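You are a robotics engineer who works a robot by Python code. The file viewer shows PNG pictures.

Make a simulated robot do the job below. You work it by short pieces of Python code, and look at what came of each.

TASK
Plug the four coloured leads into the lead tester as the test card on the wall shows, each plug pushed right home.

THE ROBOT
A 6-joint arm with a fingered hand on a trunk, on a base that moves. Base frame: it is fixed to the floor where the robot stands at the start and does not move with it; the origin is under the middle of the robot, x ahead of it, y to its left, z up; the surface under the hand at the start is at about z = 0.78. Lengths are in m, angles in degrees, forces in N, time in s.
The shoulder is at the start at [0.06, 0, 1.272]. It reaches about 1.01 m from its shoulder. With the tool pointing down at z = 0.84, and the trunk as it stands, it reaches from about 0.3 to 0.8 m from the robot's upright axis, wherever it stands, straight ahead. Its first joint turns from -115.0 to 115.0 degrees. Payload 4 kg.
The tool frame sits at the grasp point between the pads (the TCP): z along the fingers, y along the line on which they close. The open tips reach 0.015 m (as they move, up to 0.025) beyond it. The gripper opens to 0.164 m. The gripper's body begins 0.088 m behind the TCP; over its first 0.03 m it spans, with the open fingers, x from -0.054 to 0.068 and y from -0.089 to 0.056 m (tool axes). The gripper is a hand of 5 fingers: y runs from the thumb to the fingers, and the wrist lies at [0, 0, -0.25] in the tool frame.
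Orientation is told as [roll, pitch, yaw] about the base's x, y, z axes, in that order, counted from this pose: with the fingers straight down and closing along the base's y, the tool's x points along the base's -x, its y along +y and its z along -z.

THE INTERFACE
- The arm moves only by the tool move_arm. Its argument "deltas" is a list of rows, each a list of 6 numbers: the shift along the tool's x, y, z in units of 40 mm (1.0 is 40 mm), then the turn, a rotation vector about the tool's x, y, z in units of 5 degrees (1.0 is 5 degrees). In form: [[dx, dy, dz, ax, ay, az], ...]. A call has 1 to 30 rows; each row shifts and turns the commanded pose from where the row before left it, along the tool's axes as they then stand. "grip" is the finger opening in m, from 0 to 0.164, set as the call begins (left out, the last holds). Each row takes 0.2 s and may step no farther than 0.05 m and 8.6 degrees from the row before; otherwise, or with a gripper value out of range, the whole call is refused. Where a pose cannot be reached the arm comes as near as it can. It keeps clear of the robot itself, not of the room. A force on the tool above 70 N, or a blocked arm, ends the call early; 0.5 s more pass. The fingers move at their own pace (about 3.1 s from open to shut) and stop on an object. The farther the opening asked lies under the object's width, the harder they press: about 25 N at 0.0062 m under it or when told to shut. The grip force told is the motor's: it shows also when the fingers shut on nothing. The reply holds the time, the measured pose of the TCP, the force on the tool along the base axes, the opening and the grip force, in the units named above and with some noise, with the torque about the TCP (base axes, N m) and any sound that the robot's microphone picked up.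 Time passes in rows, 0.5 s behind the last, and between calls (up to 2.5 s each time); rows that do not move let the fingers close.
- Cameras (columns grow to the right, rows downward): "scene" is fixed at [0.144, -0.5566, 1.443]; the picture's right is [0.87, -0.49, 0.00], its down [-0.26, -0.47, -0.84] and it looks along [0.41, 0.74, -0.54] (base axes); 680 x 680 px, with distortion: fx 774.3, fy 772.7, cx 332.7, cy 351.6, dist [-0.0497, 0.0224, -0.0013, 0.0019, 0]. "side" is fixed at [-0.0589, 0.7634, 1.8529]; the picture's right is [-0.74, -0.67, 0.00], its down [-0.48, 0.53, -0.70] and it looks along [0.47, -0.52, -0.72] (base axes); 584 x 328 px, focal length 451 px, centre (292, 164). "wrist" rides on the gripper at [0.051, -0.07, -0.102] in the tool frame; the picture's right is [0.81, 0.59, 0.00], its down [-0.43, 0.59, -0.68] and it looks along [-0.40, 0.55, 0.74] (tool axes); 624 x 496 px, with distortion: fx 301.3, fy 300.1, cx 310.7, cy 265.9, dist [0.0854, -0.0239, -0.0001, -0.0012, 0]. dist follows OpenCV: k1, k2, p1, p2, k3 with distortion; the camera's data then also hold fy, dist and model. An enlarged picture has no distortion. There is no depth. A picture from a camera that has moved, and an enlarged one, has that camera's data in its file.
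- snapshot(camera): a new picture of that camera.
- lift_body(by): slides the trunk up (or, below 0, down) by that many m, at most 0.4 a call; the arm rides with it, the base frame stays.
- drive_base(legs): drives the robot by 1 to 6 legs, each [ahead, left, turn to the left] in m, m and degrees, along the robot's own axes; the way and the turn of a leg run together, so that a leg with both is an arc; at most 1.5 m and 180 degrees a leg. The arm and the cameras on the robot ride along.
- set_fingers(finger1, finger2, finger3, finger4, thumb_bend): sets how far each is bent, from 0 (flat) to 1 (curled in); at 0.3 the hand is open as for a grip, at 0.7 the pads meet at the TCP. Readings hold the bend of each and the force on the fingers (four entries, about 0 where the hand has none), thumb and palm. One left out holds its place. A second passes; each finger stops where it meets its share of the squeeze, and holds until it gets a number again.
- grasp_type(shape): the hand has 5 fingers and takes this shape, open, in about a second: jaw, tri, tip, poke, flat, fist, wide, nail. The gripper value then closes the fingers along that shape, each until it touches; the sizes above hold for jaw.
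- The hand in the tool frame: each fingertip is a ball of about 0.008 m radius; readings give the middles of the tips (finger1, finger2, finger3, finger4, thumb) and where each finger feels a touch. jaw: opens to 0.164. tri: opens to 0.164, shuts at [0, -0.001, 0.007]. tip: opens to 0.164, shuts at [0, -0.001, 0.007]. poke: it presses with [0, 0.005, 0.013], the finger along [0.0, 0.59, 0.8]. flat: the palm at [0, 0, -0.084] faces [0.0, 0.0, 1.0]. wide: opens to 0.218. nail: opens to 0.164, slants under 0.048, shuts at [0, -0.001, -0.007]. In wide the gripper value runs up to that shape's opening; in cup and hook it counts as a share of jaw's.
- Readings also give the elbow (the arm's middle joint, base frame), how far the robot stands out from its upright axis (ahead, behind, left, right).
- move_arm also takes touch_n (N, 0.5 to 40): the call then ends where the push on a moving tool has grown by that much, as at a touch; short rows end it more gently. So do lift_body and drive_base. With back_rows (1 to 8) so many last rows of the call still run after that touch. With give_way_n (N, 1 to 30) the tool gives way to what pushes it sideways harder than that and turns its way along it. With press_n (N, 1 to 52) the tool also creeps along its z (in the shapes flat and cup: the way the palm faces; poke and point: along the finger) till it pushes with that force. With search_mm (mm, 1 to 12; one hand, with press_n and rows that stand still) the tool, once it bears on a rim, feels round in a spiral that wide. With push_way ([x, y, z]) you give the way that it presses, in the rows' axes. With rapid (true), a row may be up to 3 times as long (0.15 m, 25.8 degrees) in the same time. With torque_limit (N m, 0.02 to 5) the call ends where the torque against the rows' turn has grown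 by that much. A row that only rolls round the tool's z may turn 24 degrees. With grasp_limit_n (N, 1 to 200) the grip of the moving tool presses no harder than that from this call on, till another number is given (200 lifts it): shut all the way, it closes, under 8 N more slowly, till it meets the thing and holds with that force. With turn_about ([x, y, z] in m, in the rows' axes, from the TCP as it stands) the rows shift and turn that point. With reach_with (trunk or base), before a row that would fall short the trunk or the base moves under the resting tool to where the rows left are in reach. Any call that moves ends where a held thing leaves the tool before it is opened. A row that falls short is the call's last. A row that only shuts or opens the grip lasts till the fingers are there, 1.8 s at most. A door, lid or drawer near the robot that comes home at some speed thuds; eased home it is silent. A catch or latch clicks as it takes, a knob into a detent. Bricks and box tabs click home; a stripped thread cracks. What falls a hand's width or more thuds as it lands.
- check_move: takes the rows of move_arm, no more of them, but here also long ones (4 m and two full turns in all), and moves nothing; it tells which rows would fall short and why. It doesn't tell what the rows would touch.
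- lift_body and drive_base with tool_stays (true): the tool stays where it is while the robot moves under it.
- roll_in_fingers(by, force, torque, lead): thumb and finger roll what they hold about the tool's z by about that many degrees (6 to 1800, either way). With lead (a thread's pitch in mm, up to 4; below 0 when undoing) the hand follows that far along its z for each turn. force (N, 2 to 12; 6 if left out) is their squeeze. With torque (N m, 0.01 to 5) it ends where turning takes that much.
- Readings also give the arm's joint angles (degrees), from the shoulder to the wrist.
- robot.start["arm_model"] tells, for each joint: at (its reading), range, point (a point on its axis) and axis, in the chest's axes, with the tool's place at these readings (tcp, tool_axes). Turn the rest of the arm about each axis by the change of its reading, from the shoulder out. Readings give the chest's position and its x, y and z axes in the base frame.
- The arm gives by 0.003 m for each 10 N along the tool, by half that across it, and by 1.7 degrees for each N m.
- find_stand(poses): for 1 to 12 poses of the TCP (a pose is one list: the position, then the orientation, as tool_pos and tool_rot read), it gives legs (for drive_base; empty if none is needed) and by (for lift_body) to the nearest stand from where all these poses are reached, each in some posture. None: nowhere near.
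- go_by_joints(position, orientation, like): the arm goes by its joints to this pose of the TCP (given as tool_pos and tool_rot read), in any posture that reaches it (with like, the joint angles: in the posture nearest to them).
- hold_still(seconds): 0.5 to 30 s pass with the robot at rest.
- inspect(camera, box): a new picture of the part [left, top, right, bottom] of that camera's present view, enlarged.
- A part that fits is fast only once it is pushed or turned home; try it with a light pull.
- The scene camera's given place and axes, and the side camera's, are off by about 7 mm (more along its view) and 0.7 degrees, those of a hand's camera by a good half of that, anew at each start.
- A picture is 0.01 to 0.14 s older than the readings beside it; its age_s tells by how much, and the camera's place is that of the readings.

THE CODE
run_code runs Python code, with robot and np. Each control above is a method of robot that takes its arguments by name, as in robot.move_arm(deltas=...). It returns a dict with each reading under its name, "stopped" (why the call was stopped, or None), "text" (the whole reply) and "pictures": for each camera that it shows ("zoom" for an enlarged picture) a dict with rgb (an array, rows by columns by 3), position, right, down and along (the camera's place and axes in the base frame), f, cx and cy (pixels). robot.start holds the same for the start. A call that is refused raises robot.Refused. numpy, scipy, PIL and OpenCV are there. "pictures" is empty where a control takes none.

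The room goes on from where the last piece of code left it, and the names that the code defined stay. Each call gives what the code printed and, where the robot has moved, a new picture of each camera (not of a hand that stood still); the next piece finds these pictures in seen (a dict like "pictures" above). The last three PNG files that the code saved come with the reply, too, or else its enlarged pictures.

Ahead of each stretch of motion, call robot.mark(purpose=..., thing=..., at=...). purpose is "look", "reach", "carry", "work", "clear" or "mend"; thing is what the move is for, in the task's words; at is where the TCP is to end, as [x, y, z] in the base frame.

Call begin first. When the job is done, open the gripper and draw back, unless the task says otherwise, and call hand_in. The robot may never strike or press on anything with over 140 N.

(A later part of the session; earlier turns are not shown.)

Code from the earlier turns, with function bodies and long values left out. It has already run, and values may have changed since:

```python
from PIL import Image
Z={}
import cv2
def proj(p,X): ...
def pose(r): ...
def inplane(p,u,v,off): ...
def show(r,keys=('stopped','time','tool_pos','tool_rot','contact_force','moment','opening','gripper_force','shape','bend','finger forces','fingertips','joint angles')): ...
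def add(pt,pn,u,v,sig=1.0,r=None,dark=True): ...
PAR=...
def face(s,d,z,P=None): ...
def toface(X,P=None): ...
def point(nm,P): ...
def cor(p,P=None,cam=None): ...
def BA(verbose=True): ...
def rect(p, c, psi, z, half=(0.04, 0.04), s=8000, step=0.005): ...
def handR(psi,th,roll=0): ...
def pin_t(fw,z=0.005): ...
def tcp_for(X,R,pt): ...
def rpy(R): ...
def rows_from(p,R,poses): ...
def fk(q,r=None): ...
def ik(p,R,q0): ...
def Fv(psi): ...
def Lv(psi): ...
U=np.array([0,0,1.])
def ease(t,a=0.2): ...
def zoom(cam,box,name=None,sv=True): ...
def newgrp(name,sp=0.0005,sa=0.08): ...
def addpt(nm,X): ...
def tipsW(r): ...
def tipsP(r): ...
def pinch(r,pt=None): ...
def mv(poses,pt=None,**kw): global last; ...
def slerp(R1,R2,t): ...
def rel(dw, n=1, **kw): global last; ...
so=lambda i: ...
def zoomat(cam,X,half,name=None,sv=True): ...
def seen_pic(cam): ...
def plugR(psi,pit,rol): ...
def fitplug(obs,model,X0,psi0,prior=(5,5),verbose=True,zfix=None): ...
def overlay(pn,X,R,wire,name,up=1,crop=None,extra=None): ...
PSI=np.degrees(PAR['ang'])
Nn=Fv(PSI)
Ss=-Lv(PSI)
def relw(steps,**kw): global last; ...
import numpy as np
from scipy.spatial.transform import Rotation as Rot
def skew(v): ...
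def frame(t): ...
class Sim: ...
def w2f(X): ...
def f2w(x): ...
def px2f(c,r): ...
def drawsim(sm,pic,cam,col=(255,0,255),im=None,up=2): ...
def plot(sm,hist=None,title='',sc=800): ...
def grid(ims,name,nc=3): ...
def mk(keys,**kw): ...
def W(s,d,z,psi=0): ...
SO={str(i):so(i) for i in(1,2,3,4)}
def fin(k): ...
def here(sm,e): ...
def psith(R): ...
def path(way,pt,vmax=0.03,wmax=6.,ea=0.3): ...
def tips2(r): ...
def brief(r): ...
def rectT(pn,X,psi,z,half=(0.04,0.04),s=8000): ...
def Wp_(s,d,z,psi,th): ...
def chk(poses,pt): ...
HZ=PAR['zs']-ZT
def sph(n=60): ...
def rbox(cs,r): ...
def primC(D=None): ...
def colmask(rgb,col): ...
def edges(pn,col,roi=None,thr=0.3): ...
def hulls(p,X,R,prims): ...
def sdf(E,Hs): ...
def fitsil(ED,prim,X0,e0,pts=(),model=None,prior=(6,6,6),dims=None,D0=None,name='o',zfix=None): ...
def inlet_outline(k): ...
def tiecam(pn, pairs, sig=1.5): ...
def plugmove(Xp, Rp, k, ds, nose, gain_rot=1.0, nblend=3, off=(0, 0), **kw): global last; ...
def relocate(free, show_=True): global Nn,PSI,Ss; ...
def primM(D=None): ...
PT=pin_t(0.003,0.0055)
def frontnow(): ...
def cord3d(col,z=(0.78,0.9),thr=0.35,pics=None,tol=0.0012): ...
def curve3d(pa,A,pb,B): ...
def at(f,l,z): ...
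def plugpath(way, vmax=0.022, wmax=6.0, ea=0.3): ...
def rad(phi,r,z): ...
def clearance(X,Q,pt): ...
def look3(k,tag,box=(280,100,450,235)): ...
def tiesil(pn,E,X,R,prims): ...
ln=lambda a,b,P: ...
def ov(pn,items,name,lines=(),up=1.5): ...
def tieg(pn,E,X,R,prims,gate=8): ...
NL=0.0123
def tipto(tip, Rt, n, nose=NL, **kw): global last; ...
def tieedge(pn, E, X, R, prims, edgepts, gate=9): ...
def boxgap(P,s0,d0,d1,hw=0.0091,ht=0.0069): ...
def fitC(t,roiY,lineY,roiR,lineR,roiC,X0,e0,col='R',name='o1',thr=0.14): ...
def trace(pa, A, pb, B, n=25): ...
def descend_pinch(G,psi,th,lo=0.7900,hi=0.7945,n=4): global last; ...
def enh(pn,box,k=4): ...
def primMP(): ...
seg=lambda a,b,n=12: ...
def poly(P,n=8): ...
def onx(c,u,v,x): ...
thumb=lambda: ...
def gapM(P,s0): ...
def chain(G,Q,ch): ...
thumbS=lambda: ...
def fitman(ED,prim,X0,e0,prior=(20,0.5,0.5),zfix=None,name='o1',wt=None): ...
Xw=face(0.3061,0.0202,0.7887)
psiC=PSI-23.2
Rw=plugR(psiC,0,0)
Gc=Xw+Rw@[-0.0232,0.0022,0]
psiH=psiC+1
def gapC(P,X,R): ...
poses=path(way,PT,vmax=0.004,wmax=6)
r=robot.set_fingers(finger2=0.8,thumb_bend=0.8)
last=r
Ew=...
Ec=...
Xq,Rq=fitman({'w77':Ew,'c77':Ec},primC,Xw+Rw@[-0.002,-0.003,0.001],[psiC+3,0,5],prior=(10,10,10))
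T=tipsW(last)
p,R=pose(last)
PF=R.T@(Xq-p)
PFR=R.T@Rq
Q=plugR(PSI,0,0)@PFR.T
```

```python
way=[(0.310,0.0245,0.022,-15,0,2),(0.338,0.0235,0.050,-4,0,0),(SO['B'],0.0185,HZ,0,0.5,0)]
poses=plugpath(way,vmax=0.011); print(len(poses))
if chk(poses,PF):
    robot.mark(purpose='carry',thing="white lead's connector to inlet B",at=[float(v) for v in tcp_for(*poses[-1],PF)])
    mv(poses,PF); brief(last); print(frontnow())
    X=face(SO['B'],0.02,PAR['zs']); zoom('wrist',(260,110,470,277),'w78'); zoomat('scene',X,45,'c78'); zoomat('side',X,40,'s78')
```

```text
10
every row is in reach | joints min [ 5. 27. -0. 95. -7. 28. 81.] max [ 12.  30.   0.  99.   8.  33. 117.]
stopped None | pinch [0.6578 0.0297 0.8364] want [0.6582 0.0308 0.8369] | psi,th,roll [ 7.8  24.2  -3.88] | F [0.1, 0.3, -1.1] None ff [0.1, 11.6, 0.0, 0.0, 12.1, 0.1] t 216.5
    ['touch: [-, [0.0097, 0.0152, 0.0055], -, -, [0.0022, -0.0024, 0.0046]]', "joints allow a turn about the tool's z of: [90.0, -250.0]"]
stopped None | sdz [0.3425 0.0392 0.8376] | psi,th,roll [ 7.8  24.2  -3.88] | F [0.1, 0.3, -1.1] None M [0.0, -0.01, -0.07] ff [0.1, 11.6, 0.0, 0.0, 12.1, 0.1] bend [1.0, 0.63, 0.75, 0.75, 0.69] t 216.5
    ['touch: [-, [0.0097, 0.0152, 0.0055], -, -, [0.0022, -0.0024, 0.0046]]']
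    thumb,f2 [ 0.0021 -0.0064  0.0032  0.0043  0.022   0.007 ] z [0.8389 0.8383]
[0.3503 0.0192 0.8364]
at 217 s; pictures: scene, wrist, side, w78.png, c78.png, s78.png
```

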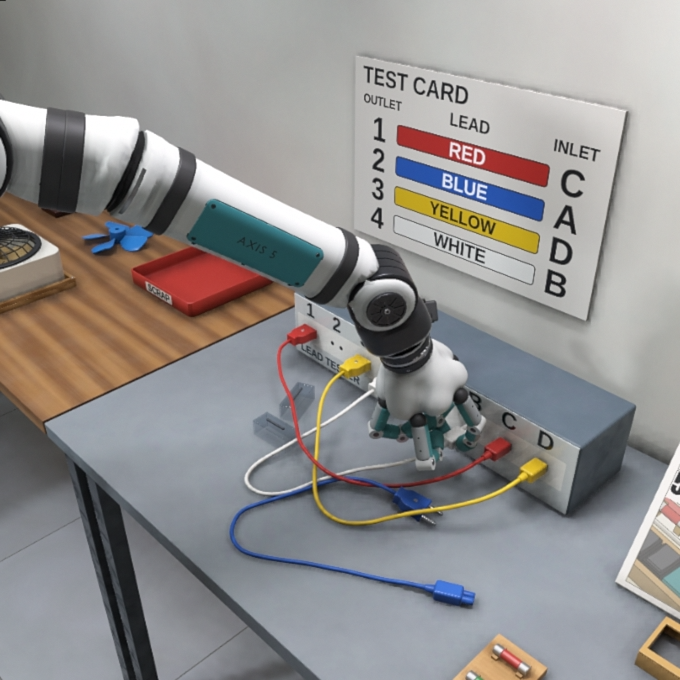

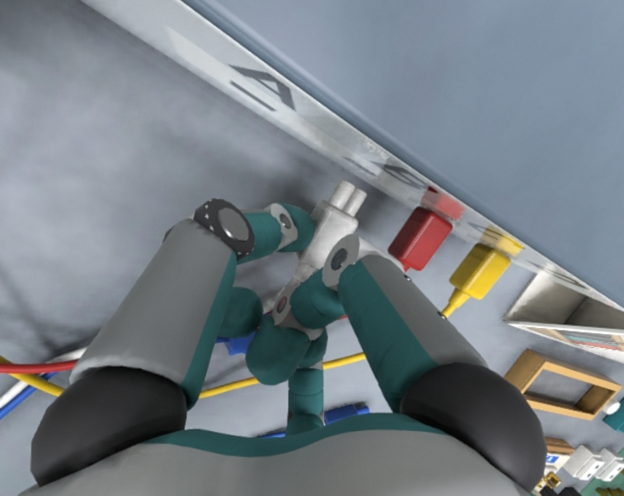

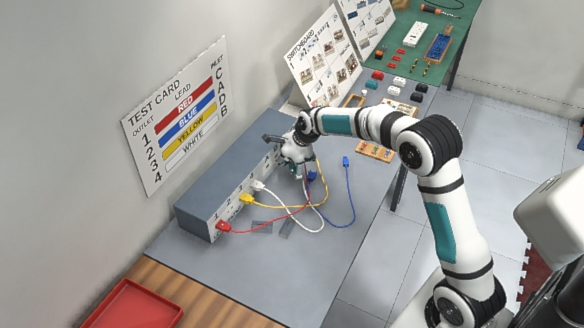

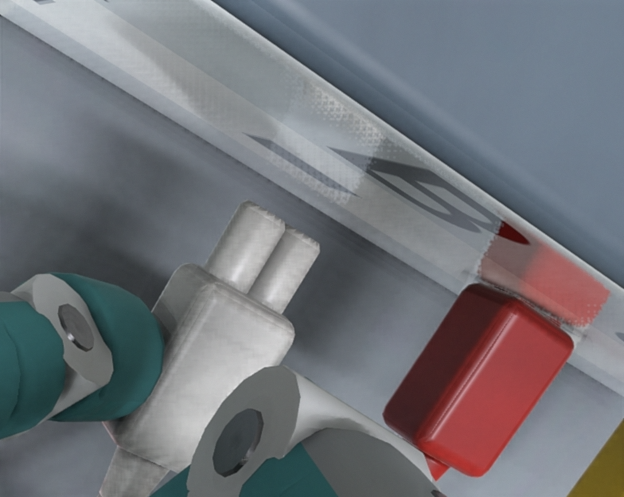

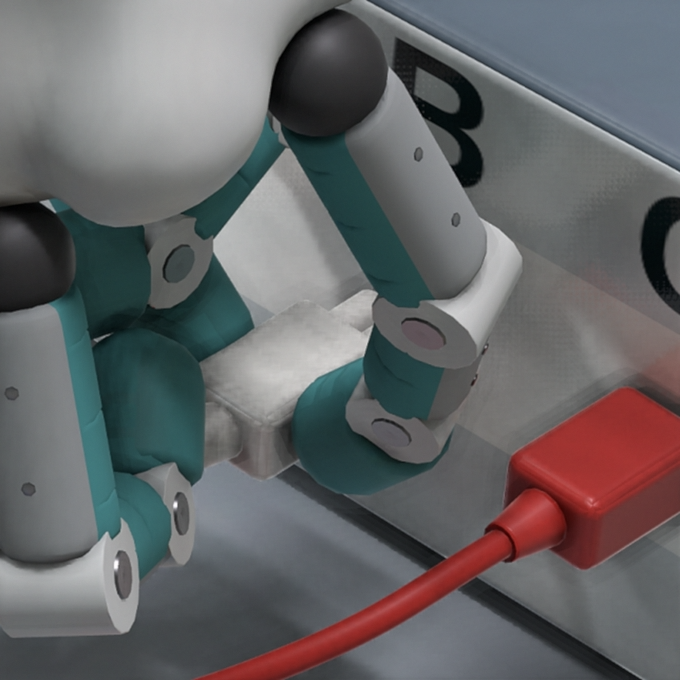

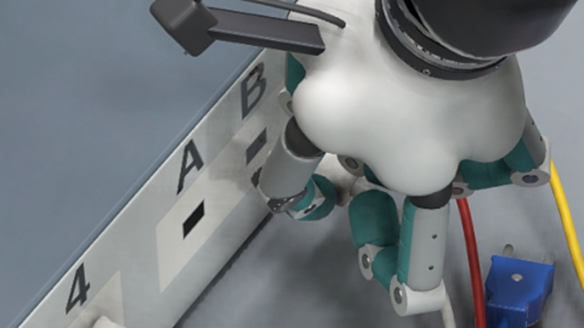

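```python
relocate(['h2','h3','A','B'])
zoomat('scene',face(SO['C'],0.02,PAR['zs']),40,'c79',sv=False)
Er=edges('c79','R',thr=0.25); c=cor(Z['c79']); Xr0=face(SO['C'],0.0004,PAR['zs']); Er=Er[np.abs(sdf(Er,hulls(c,Xr0,plugR(PSI,0,0),primC()[:1])))<10]
XR,RR,_=fitsil({'c79':Er},primC,Xr0,np.array([PSI,0,0]),prior=(3,3,3),zfix=PAR['zs'],name='o0')
E=edges('w78','R',roi=(378,280,580,480),thr=0.16); E=E[ln((470,283),(575,335),E)>10]; E=E[~((E[:,0]<452)&(E[:,1]>440))]
tieedge('w78',E,XR,RR,primC(),[(216,0),(400,132),(620,289)])
print(proj(cor(Z['w78']),inlet_outline('B')))
Ew=np.vstack([poly([(155,308),(176,272),(187,264)]),poly([(205,263),(240,205),(250,202)]),poly([(260,206),(282,219)],5),poly([(296,230),(316,240),(319,248),(283,310)]),poly([(293,326),(294,337),(280,362)]),poly([(104,423),(113,438)],5),poly([(117,449),(101,488)])])
Ec=np.vstack([poly([(203,361),(255,328)]),poly([(262,323),(294,302)]),poly([(335,307),(365,289)]),poly([(235,464),(256,477),(268,478),(296,461)]),poly([(207,467),(235,455)],5)])
p,R=pose(last); e=Rot.from_matrix(R@PFR).as_euler('ZYX',degrees=True)*[1,-1,1]
Xq,Rq=fitman({'w78':Ew,'c78':Ec},primC,p+R@PF,e,prior=(6,6,6))
print('tip',toface(Xq+Rq@[NL,0,0])-[SO['B'],0,PAR['zs']])
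```

```text
[('h2', 'si', 0.0), ('h3', 'si', 0.11), ('A', 'si', 0.06), ('B', 'si', 0.06)]
tester: ends moved from start (mm) [np.float64(2.5), np.float64(10.9)] turn 1.38
front sdz [0.4011 0.0003 0.8369] psi-PSI,pitch,roll [-2.15  0.47  1.86]  {'c79': (226, 1.29)}
tie [ 0.61 -0.12 -0.05] [-0.01 -0.11  0.13] 0.91
[[242.2462 127.6235]
 [269.8353 133.9286]
 [358.0539 190.7109]
 [326.5222 181.2708]]
front sdz [0.3514 0.0214 0.8371] psi-PSI,pitch,roll [-1.39  1.25 -1.69]  {'w78': (63, 1.19), 'c78': (39, 1.09)}
tip [0.0025 0.0091 0.0005]
at 217 s; pictures: o0.png, o1.png
```

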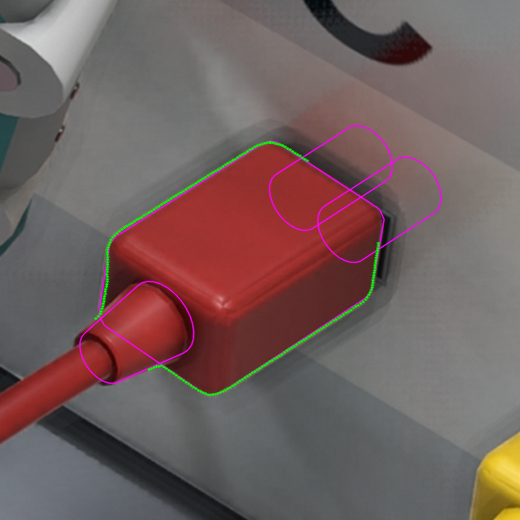

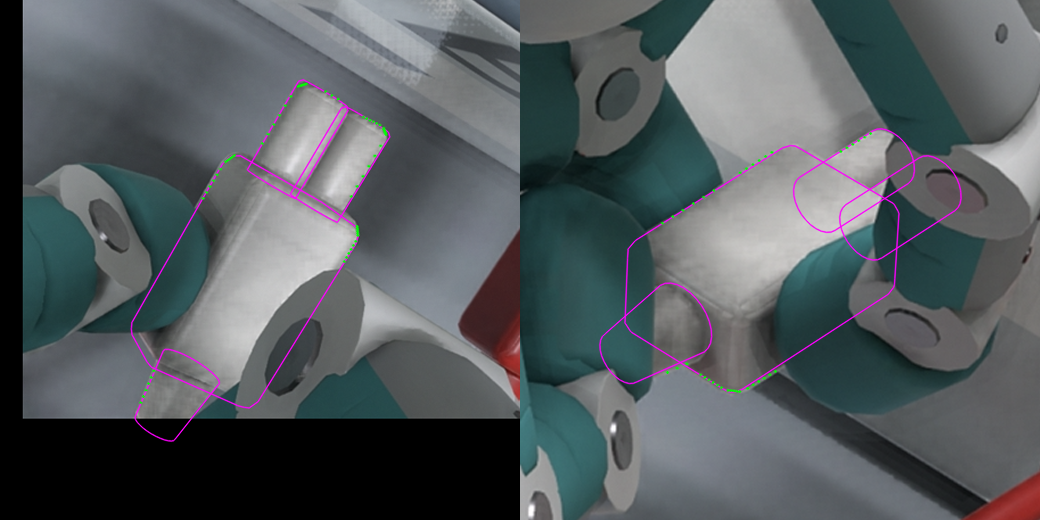

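```python
PF=R.T@(Xq-p); PFR=R.T@Rq
tipto(face(SO['B'],0.0032,PAR['zs']),plugR(PSI-0.5,1.2,-0.5),4,touch_n=4)
zoom('wrist',(260,110,470,277),'w80'); zoomat('scene',X,45,'c80');
```

```text
stopped None | sdz [0.3401 0.032  0.8373] | psi,th,roll [ 9.09 24.26 -2.75] | F [0.1, 0.5, -0.3] None M [0.0, -0.04, 0.0] ff [0.0, 11.6, 0.0, 0.0, 12.0, 0.0] bend [1.0, 0.63, 0.75, 0.75, 0.69] t 218.0
    ['touch: [-, [0.0096, 0.0147, 0.0059], -, -, [0.0028, -0.0014, 0.0049]]']
    thumb,f2 [ 0.0021 -0.0064  0.0032  0.0043  0.022   0.007 ] z [0.8387 0.8375]
    tip by readings [0.3487 0.0017 0.837 ] yaw,pit,rol [-0.1  1.4 -0.6]
at 218 s; pictures: scene, wrist, side, w80.png, c80.png
```

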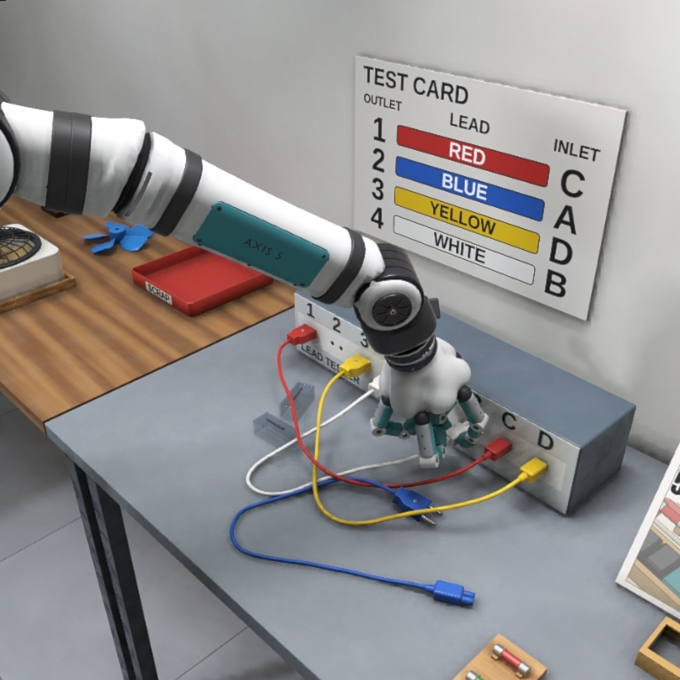

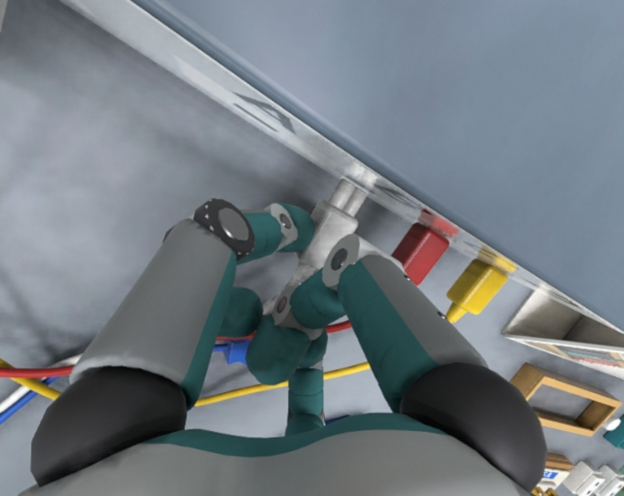

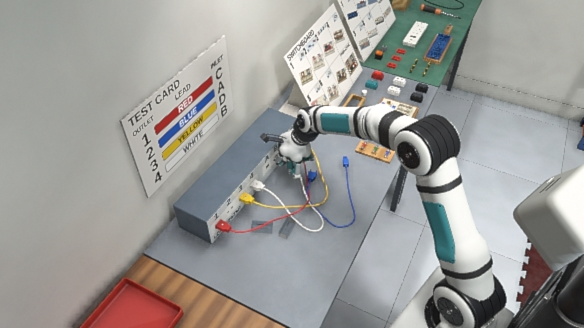

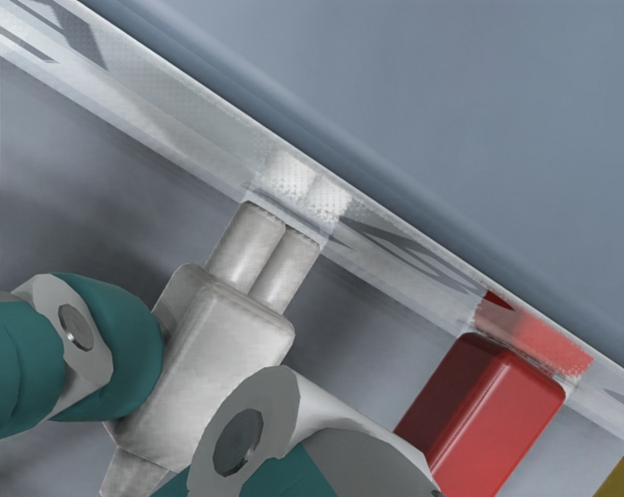

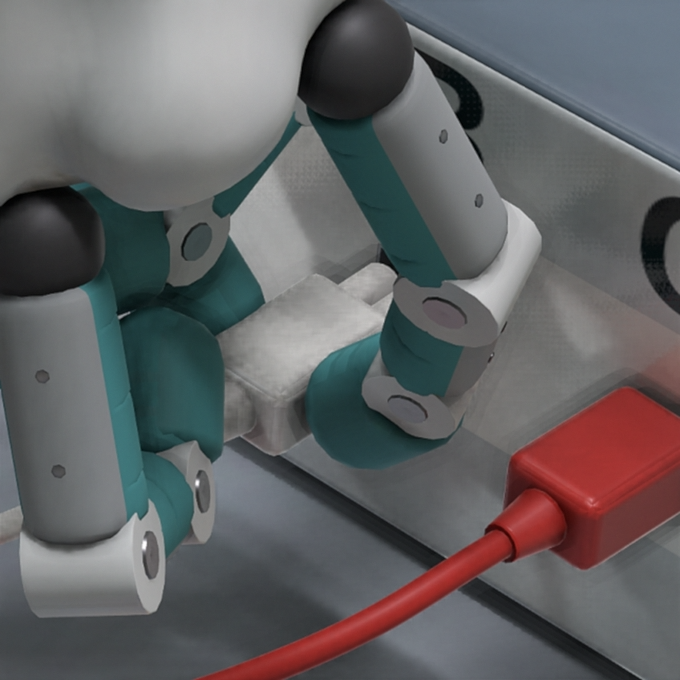

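```python
E=edges('w80','R',roi=(385,330,575,495),thr=0.16); E=E[ln((462,333),(567,388),E)>10]; E=E[ln((392,432),(440,492),E)<-8]
tieedge('w80',E,XR,RR,primC(),[(82,0),(300,154),(500,288),(620,372)])
print(proj(cor(Z['w80']),inlet_outline('B')))
Ec=np.vstack([poly([(221,335),(262,305)]),poly([(272,300),(310,275)]),poly([(345,281),(372,263)]),poly([(247,441),(270,455),(282,454),(308,434)]),poly([(226,441),(248,432)],5)])
p,R=pose(last); e=Rot.from_matrix(R@PFR).as_euler('ZYX',degrees=True)*[1,-1,1]
Xq,Rq=fitman({'w80':Ew,'c80':Ec},primC,p+R@PF,e,prior=(2,2,2))
print('tip',toface(Xq+Rq@[NL,0,0])-[SO['B'],0,PAR['zs']])
```

```text
tie [0.28 0.38 0.54] [-0.01 -0.12  0.2 ] 1.34
[[241.3085 181.9136]
 [267.1173 190.9208]
 [352.8879 245.8527]
 [323.1994 233.987 ]]
front sdz [0.348  0.0146 0.8367] psi-PSI,pitch,roll [-0.1   1.39  2.96]  {'w80': (63, 1.07), 'c80': (39, 0.81)}
tip [-0.0013  0.0023  0.0001]
at 218 s; pictures: o1.png
```

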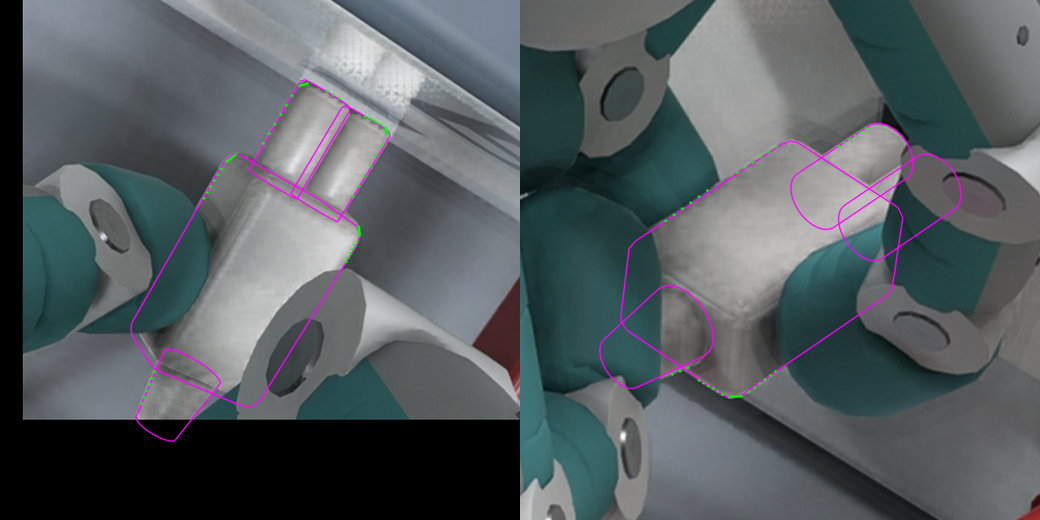

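```python
PF=R.T@(Xq-p); PFR=R.T@Rq
relw([0.0014*Ss+0.0005*Nn],touch_n=4); print(frontnow()-[SO['B'],0,PAR['zs']])
zoom('wrist',(260,110,470,277),'w81'); zoomat('scene',X,45,'c81');
def shift(pa,pb,box,m=25):
    a=cv2.cvtColor(np.asarray(Z[pa]['rgb']).astype(np.uint8),cv2.COLOR_RGB2GRAY).astype(np.float32); b=cv2.cvtColor(np.asarray(Z[pb]['rgb']).astype(np.uint8),cv2.COLOR_RGB2GRAY).astype(np.float32)
    r=cv2.matchTemplate(b[box[1]-m:box[3]+m,box[0]-m:box[2]+m],a[box[1]:box[3],box[0]:box[2]],cv2.TM_CCOEFF_NORMED); j,i=np.unravel_index(r.argmax(),r.shape)
    sub=lambda l,c,rr:0.5*(l-rr)/(l-2*c+rr); return np.array([i-m+sub(*r[j,i-1:i+2]),j-m+sub(*r[j-1:j+2,i])]),r.max()
print(shift('c80','c81',(215,290,400,470)),shift('w80','w81',(420,325,575,420)))
c=cor(Z['c81']); print('px per mm s,n,z',[(proj(c,Xq+0.001*v)-proj(c,Xq))[0].round(2) for v in (Ss,Nn,U)])
c=cor(Z['w81']); print('px per mm s,n,z',[(proj(c,XR-0.001*v)-proj(c,XR))[0].round(2) for v in (Ss,Nn,U)])
```

```text
stopped None | sdz [0.3409 0.0333 0.8372] | psi,th,roll [ 9.09 24.26 -2.75] | F [0.2, -0.1, -0.7] None M [0.01, -0.01, -0.02] ff [0.0, 11.5, 0.0, 0.0, 11.9, 0.0] bend [1.0, 0.63, 0.75, 0.75, 0.69] t 218.8
    ['touch: [-, [0.0097, 0.0143, 0.0061], -, -, [0.002, -0.0022, 0.0052]]']
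    thumb,f2 [ 0.0021 -0.0064  0.0032  0.0043  0.022   0.007 ] z [0.8386 0.8374]
[-0.0005  0.0159 -0.0003]
(array([5.2078, 1.1149]), np.float32(0.9957115)) (array([-4.7325, -0.1262]), np.float32(0.9909649))
px per mm s,n,z [array([4.67, 2.77]), array([ 3.91, -2.53]), array([ 0.51, -4.75])]
px per mm s,n,z [array([-3.71, -2.34]), array([-3.27,  4.92]), array([-3.56, -1.67])]
at 219 s; pictures: scene, wrist, side, w81.png, c81.png
```

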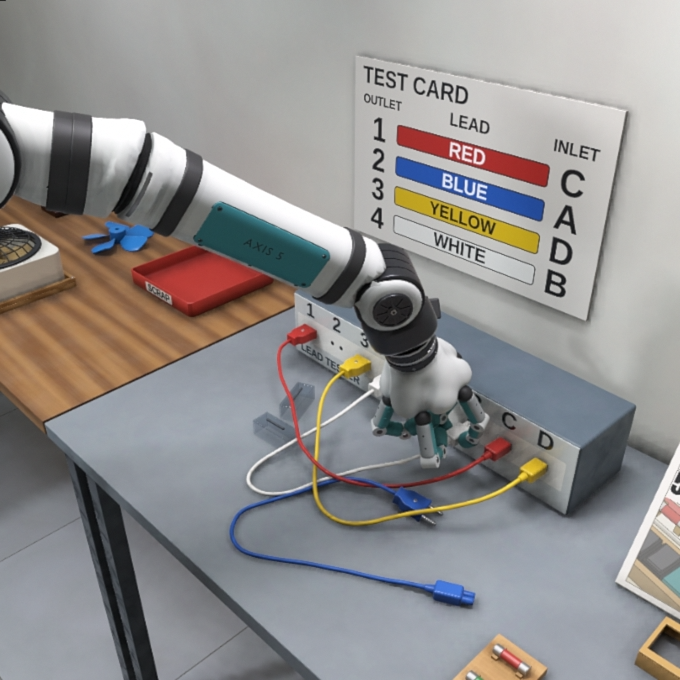

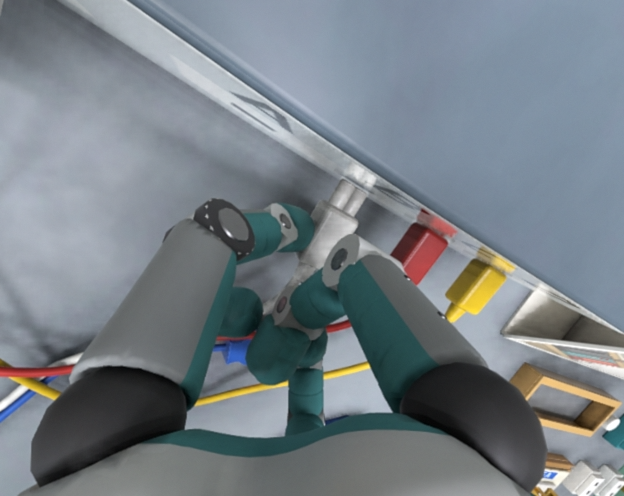

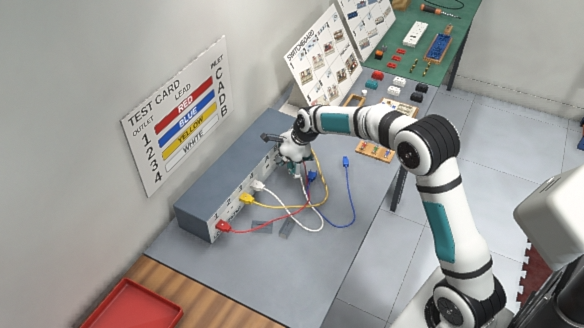

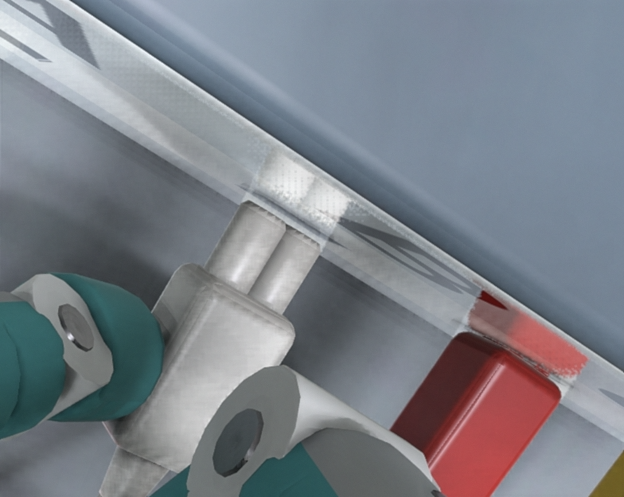

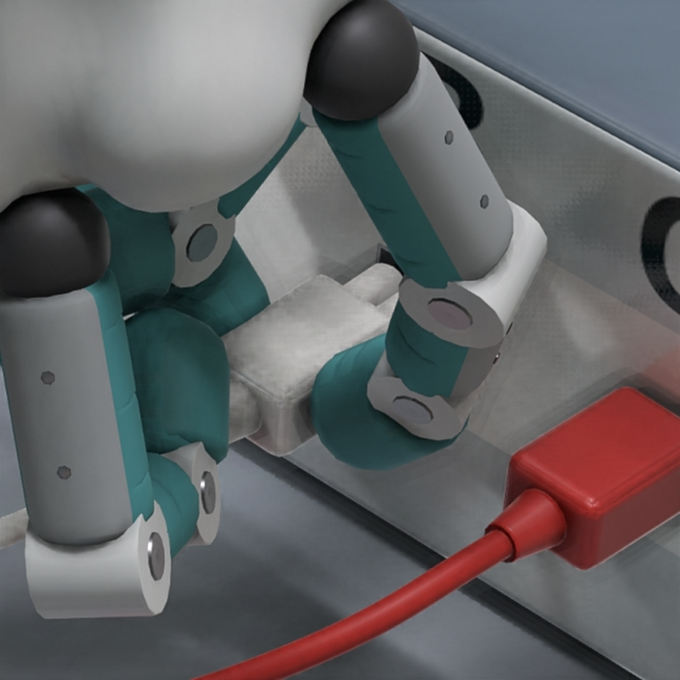

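```python
robot.mark(purpose='work',thing="push the white lead's connector home in inlet B",at=[float(v) for v in pose(last)[0]+0.016*Nn])
relw([0.0006*Ss+0.0008*Nn]+[0.0013*Nn]*8,touch_n=6)
F=np.array(last['contact_force']); print('F along s,n,z',F@Ss,F@Nn,F[2]); print(frontnow()-[SO['B'],0,PAR['zs']])
zoom('wrist',(260,110,470,277),'w82'); zoomat('scene',X,45,'c82');
```

```text
stopped stopped in row 7: the force on the tool changed by as much as was asked; the commanded pose now lies on the row's line, as far along as the tool got | sdz [0.3408 0.0278 0.8378] | psi,th,roll [ 9.09 24.26 -2.75] | F [-2.4, 0.7, 0.1] None M [-0.01, 0.01, 0.02] ff [0.1, 11.9, 0.1, 0.0, 13.6, 0.1] bend [1.0, 0.63, 0.75, 0.75, 0.69] t 220.9
    ['touch: [-, [0.0087, 0.0154, 0.0062], -, -, [0.0022, -0.0021, 0.0049]]']
    thumb,f2 [ 0.0021 -0.0064  0.0032  0.0037  0.0226  0.0059] z [0.8392 0.8388]
F along s,n,z -1.2009239485206085 -2.1926654258845946 0.1
[-0.0006  0.0105  0.0003]
at 222 s; pictures: scene, wrist, side, w82.png, c82.png
```

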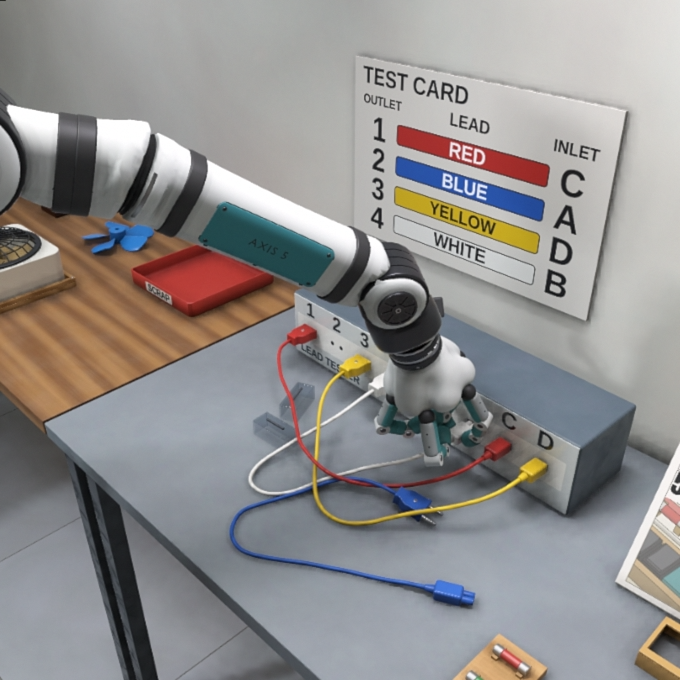

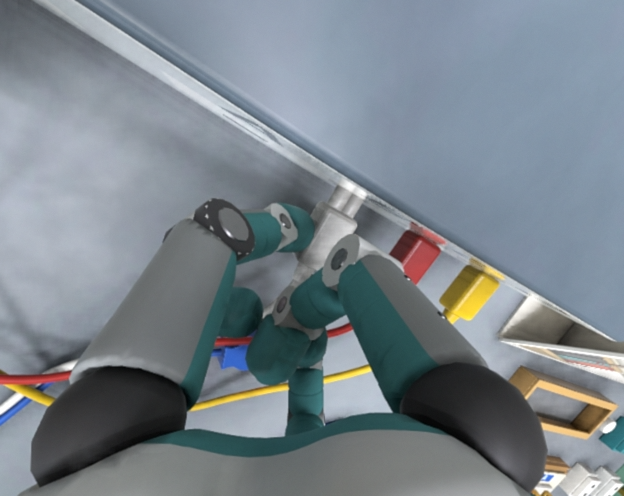

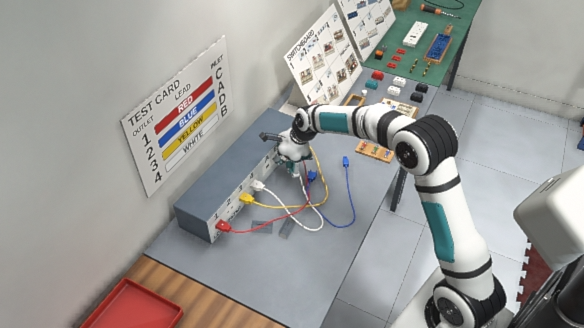

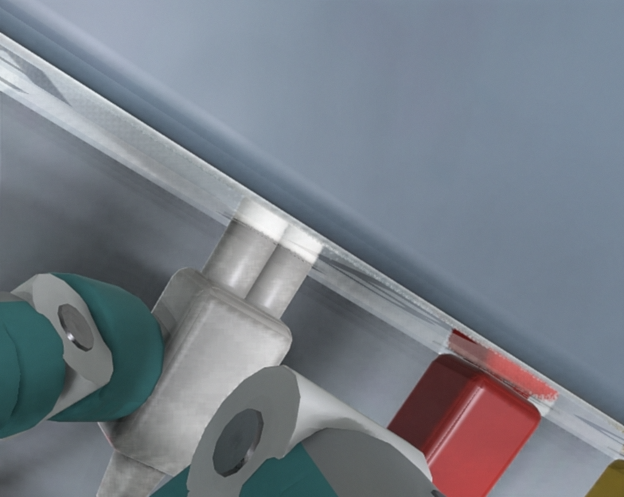

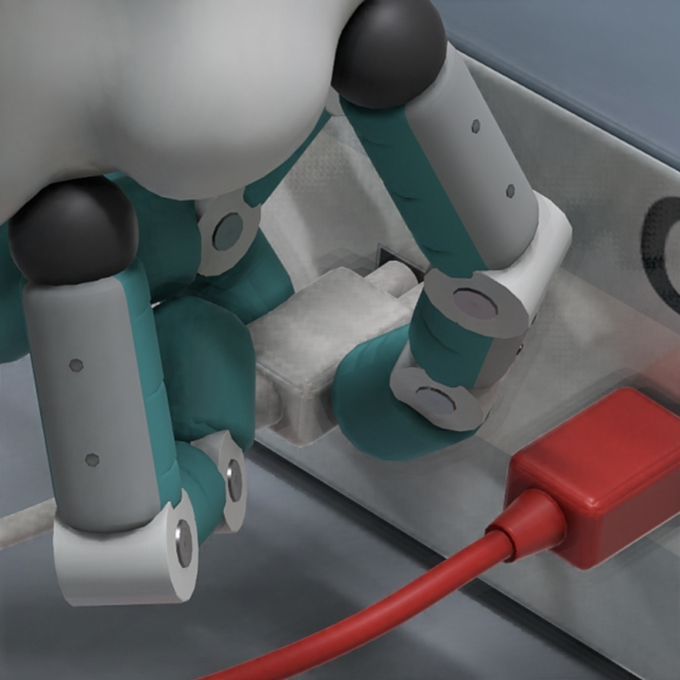

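```python
E=edges('w82','R',roi=(380,350,550,495),thr=0.16); E=E[ln((442,352),(540,405),E)>10]; E=E[ln((388,428),(440,492),E)<-8]
tieedge('w82',E,XR,RR,primC(),[(0,33),(200,164),(400,291),(620,425)])
Ew2=np.vstack([poly([(153,310),(173,275),(184,268)]),poly([(202,268),(228,224)]),poly([(308,273),(279,317)]),poly([(290,331),(291,342),(280,362)]),poly([(99,425),(109,441)],5),poly([(113,452),(97,492)])])
Ec=np.vstack([poly([(249,324),(290,297)]),poly([(300,291),(337,268)]),poly([(368,276),(391,262)]),poly([(275,432),(296,445),(308,444),(335,426)]),poly([(257,430),(276,423)],5)])
p,R=pose(last); e=Rot.from_matrix(R@PFR).as_euler('ZYX',degrees=True)*[1,-1,1]
Xq,Rq=fitman({'w82':Ew2,'c82':Ec},primC,p+R@PF,e,prior=(4,4,4))
print('tip',toface(Xq+Rq@[NL,0,0])-[SO['B'],0,PAR['zs']])
zoomat('scene',face(SO['B']-0.005,0.002,PAR['zs']),14,'c83'); o=inlet_outline('B'); ov('c83',[(Xq,Rq,primC())],'o2',[np.vstack([o,o[:1]])],up=1)
```

```text
tie [ 0.42 -0.2   0.83] [-0.02 -0.   -0.01] 1.32
front sdz [0.3495 0.0098 0.8366] psi-PSI,pitch,roll [-0.73  1.61 -1.83]  {'w82': (45, 0.96), 'c82': (38, 0.73)}
tip [ 0.0004 -0.0025  0.0001]
at 224 s; pictures: o1.png, c83.png, o2.png
```

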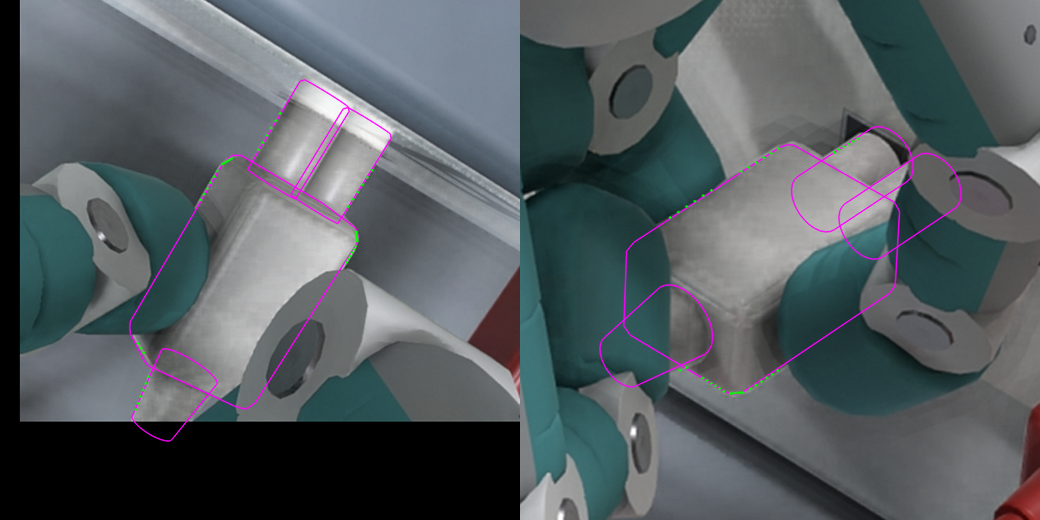

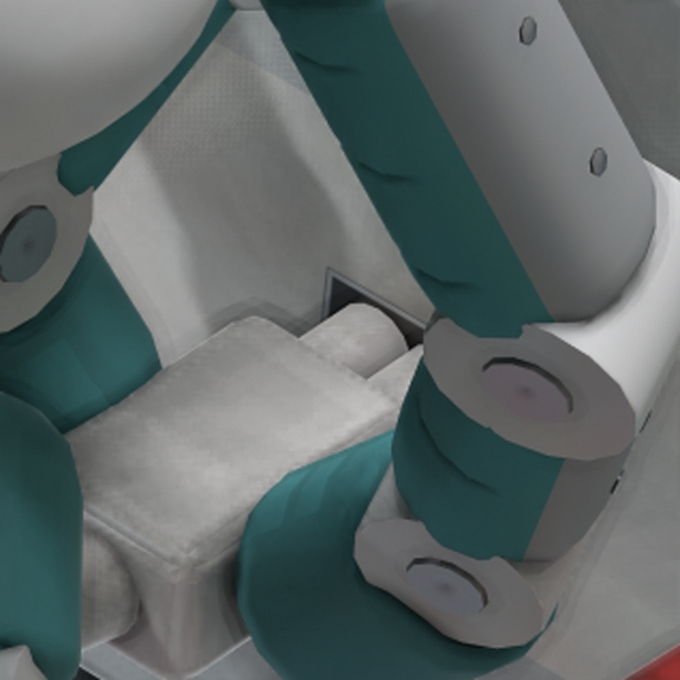

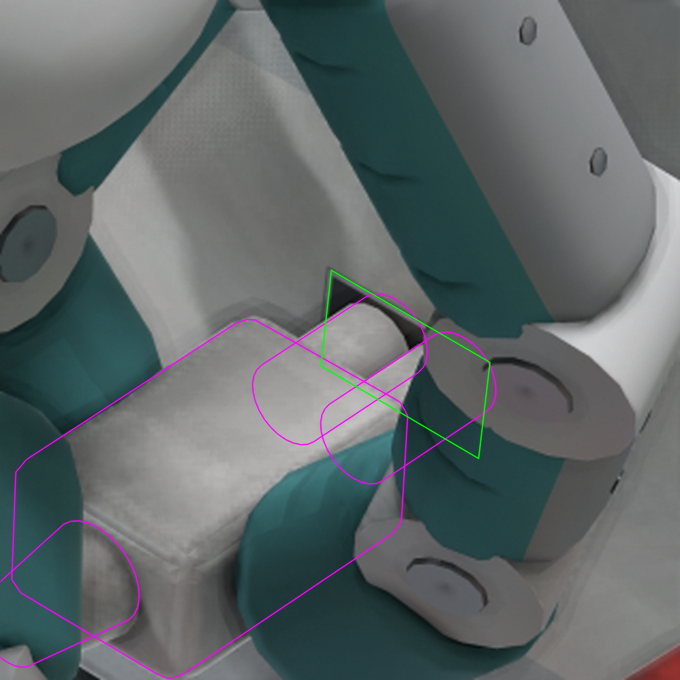

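```python
PF=R.T@(Xq-p); PFR=R.T@Rq
relw([-0.0007*Ss+0.0005*Nn,-0.0003*Ss+0.0012*Nn]+[0.0013*Nn]*5,touch_n=9)
F=np.array(last['contact_force']); print('F along s,n,z',F@Ss,F@Nn,F[2]); print(frontnow()-[SO['B'],0,PAR['zs']])
zoom('wrist',(260,110,470,277),'w84'); zoomat('scene',X,45,'c84'); print(shift('c82','c84',(260,290,380,440),40))
```

```text
stopped stopped in row 7: the force on the tool changed by as much as was asked; the commanded pose now lies on the row's line, as far along as the tool got | sdz [0.3399 0.0214 0.8365] | psi,th,roll [ 9.09 23.89 -2.91] | F [-3.3, 0.6, 0.2] None M [-0.02, 0.02, -0.04] ff [0.0, 12.5, 0.1, 0.0, 14.0, 0.1] bend [1.0, 0.64, 0.75, 0.75, 0.69] t 226.4
    ['touch: [-, [0.0072, 0.016, 0.0063], -, -, [0.0009, -0.0023, 0.0036]]']
    thumb,f2 [ 0.0021 -0.0064  0.0032  0.0015  0.0231  0.0066] z [0.8379 0.8361]
F along s,n,z -1.2972938896227642 -3.0930613579344715 0.2
[-0.0007  0.0034 -0.0017]
(array([ 8.3229, -9.9572]), np.float32(0.96170264))
at 226 s; pictures: scene, wrist, side, w84.png, c84.png
```

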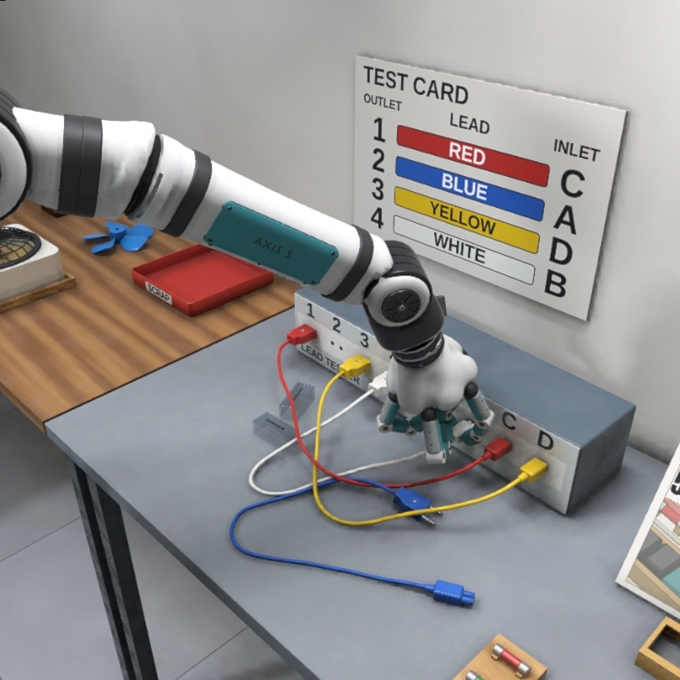

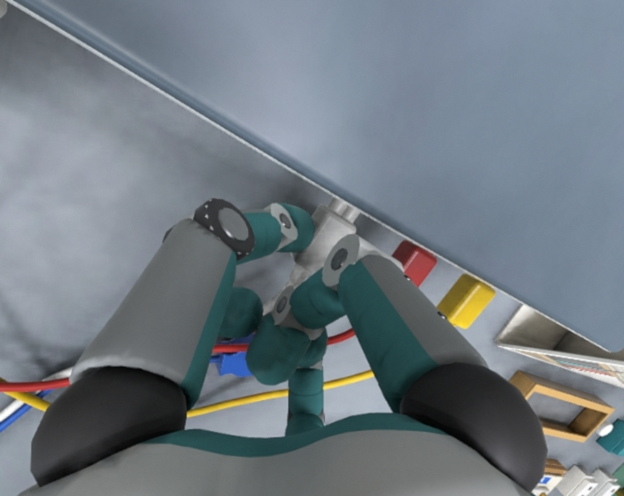

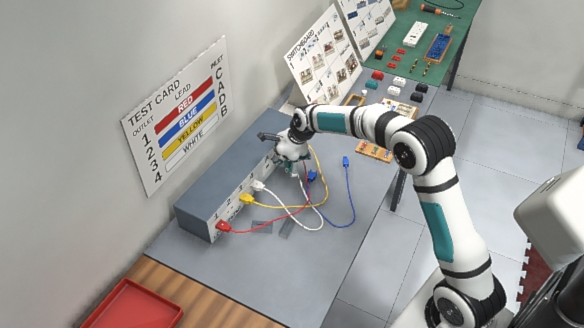

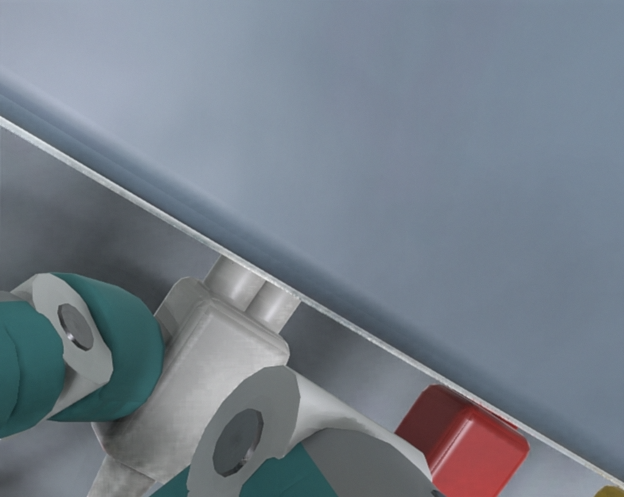

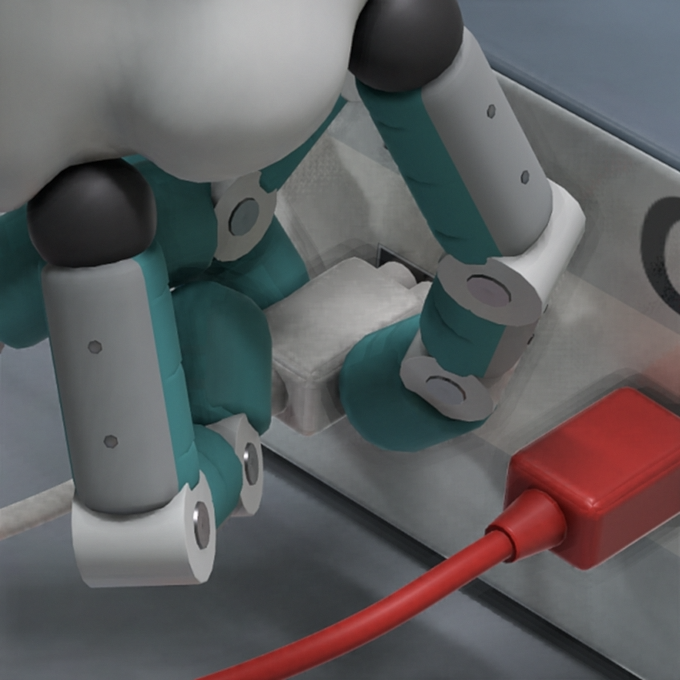

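```python
robot.mark(purpose='reach',thing="rear corners of the white lead's connector",at=[float(v) for v in pose(last)[0]-0.015*Nn])
r=robot.set_fingers(finger2=0.59,thumb_bend=0.635); last=r; brief(r); print([toface(t) for t in tipsW(last)[[4,1]]])
poses=path([(face(SO['B']-0.0085,0.0385,0.8345),PSI-7,23,-2)],PT,vmax=0.006,wmax=3)
mv(poses); brief(last); print([toface(t) for t in tipsW(last)[[4,1]]])
zoom('wrist',(260,110,470,277),'w85'); zoomat('scene',X,45,'c85');
```

```text
stopped None | sdz [0.3419 0.0207 0.8373] | psi,th,roll [ 9.04 24.05 -3.06] | F [-0.2, -0.5, -0.2] [-1.08, 0.47, 0.19] M [0.01, -0.06, 0.01] ff [0.0, 0.0, 0.1, 0.0, 0.0, 0.0] bend [1.0, 0.59, 0.75, 0.75, 0.63] t 227.3
    thumb,f2 [ 0.0063 -0.0196  0.0043  0.0079  0.0307  0.0076] z [0.8387 0.839 ]
[array([0.3224, 0.017 , 0.8387]), array([0.3729, 0.0172, 0.839 ])]
stopped None | pinch [0.637  0.034  0.8365] want [0.6368 0.0348 0.8345] | psi,th,roll [ 5.21 23.05 -1.66] | F [-0.8, 0.0, 0.3] None ff [0.0, 0.0, 0.0, 0.1, 0.0, 0.0] t 228.8
    ["joints allow a turn about the tool's z of: [90.0, -250.0]"]
stopped None | sdz [0.3415 0.0385 0.8365] | psi,th,roll [ 5.21 23.05 -1.66] | F [-0.8, 0.0, 0.3] None M [0.0, -0.01, 0.01] ff [0.0, 0.0, 0.0, 0.1, 0.0, 0.0] bend [1.0, 0.59, 0.75, 0.75, 0.64] t 228.8
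    thumb,f2 [ 0.0056 -0.0182  0.005   0.009   0.0291  0.007 ] z [0.8375 0.8383]
[array([0.3238, 0.034 , 0.8375]), array([0.3712, 0.036 , 0.8383])]
at 229 s; pictures: scene, wrist, side, w85.png, c85.png
```

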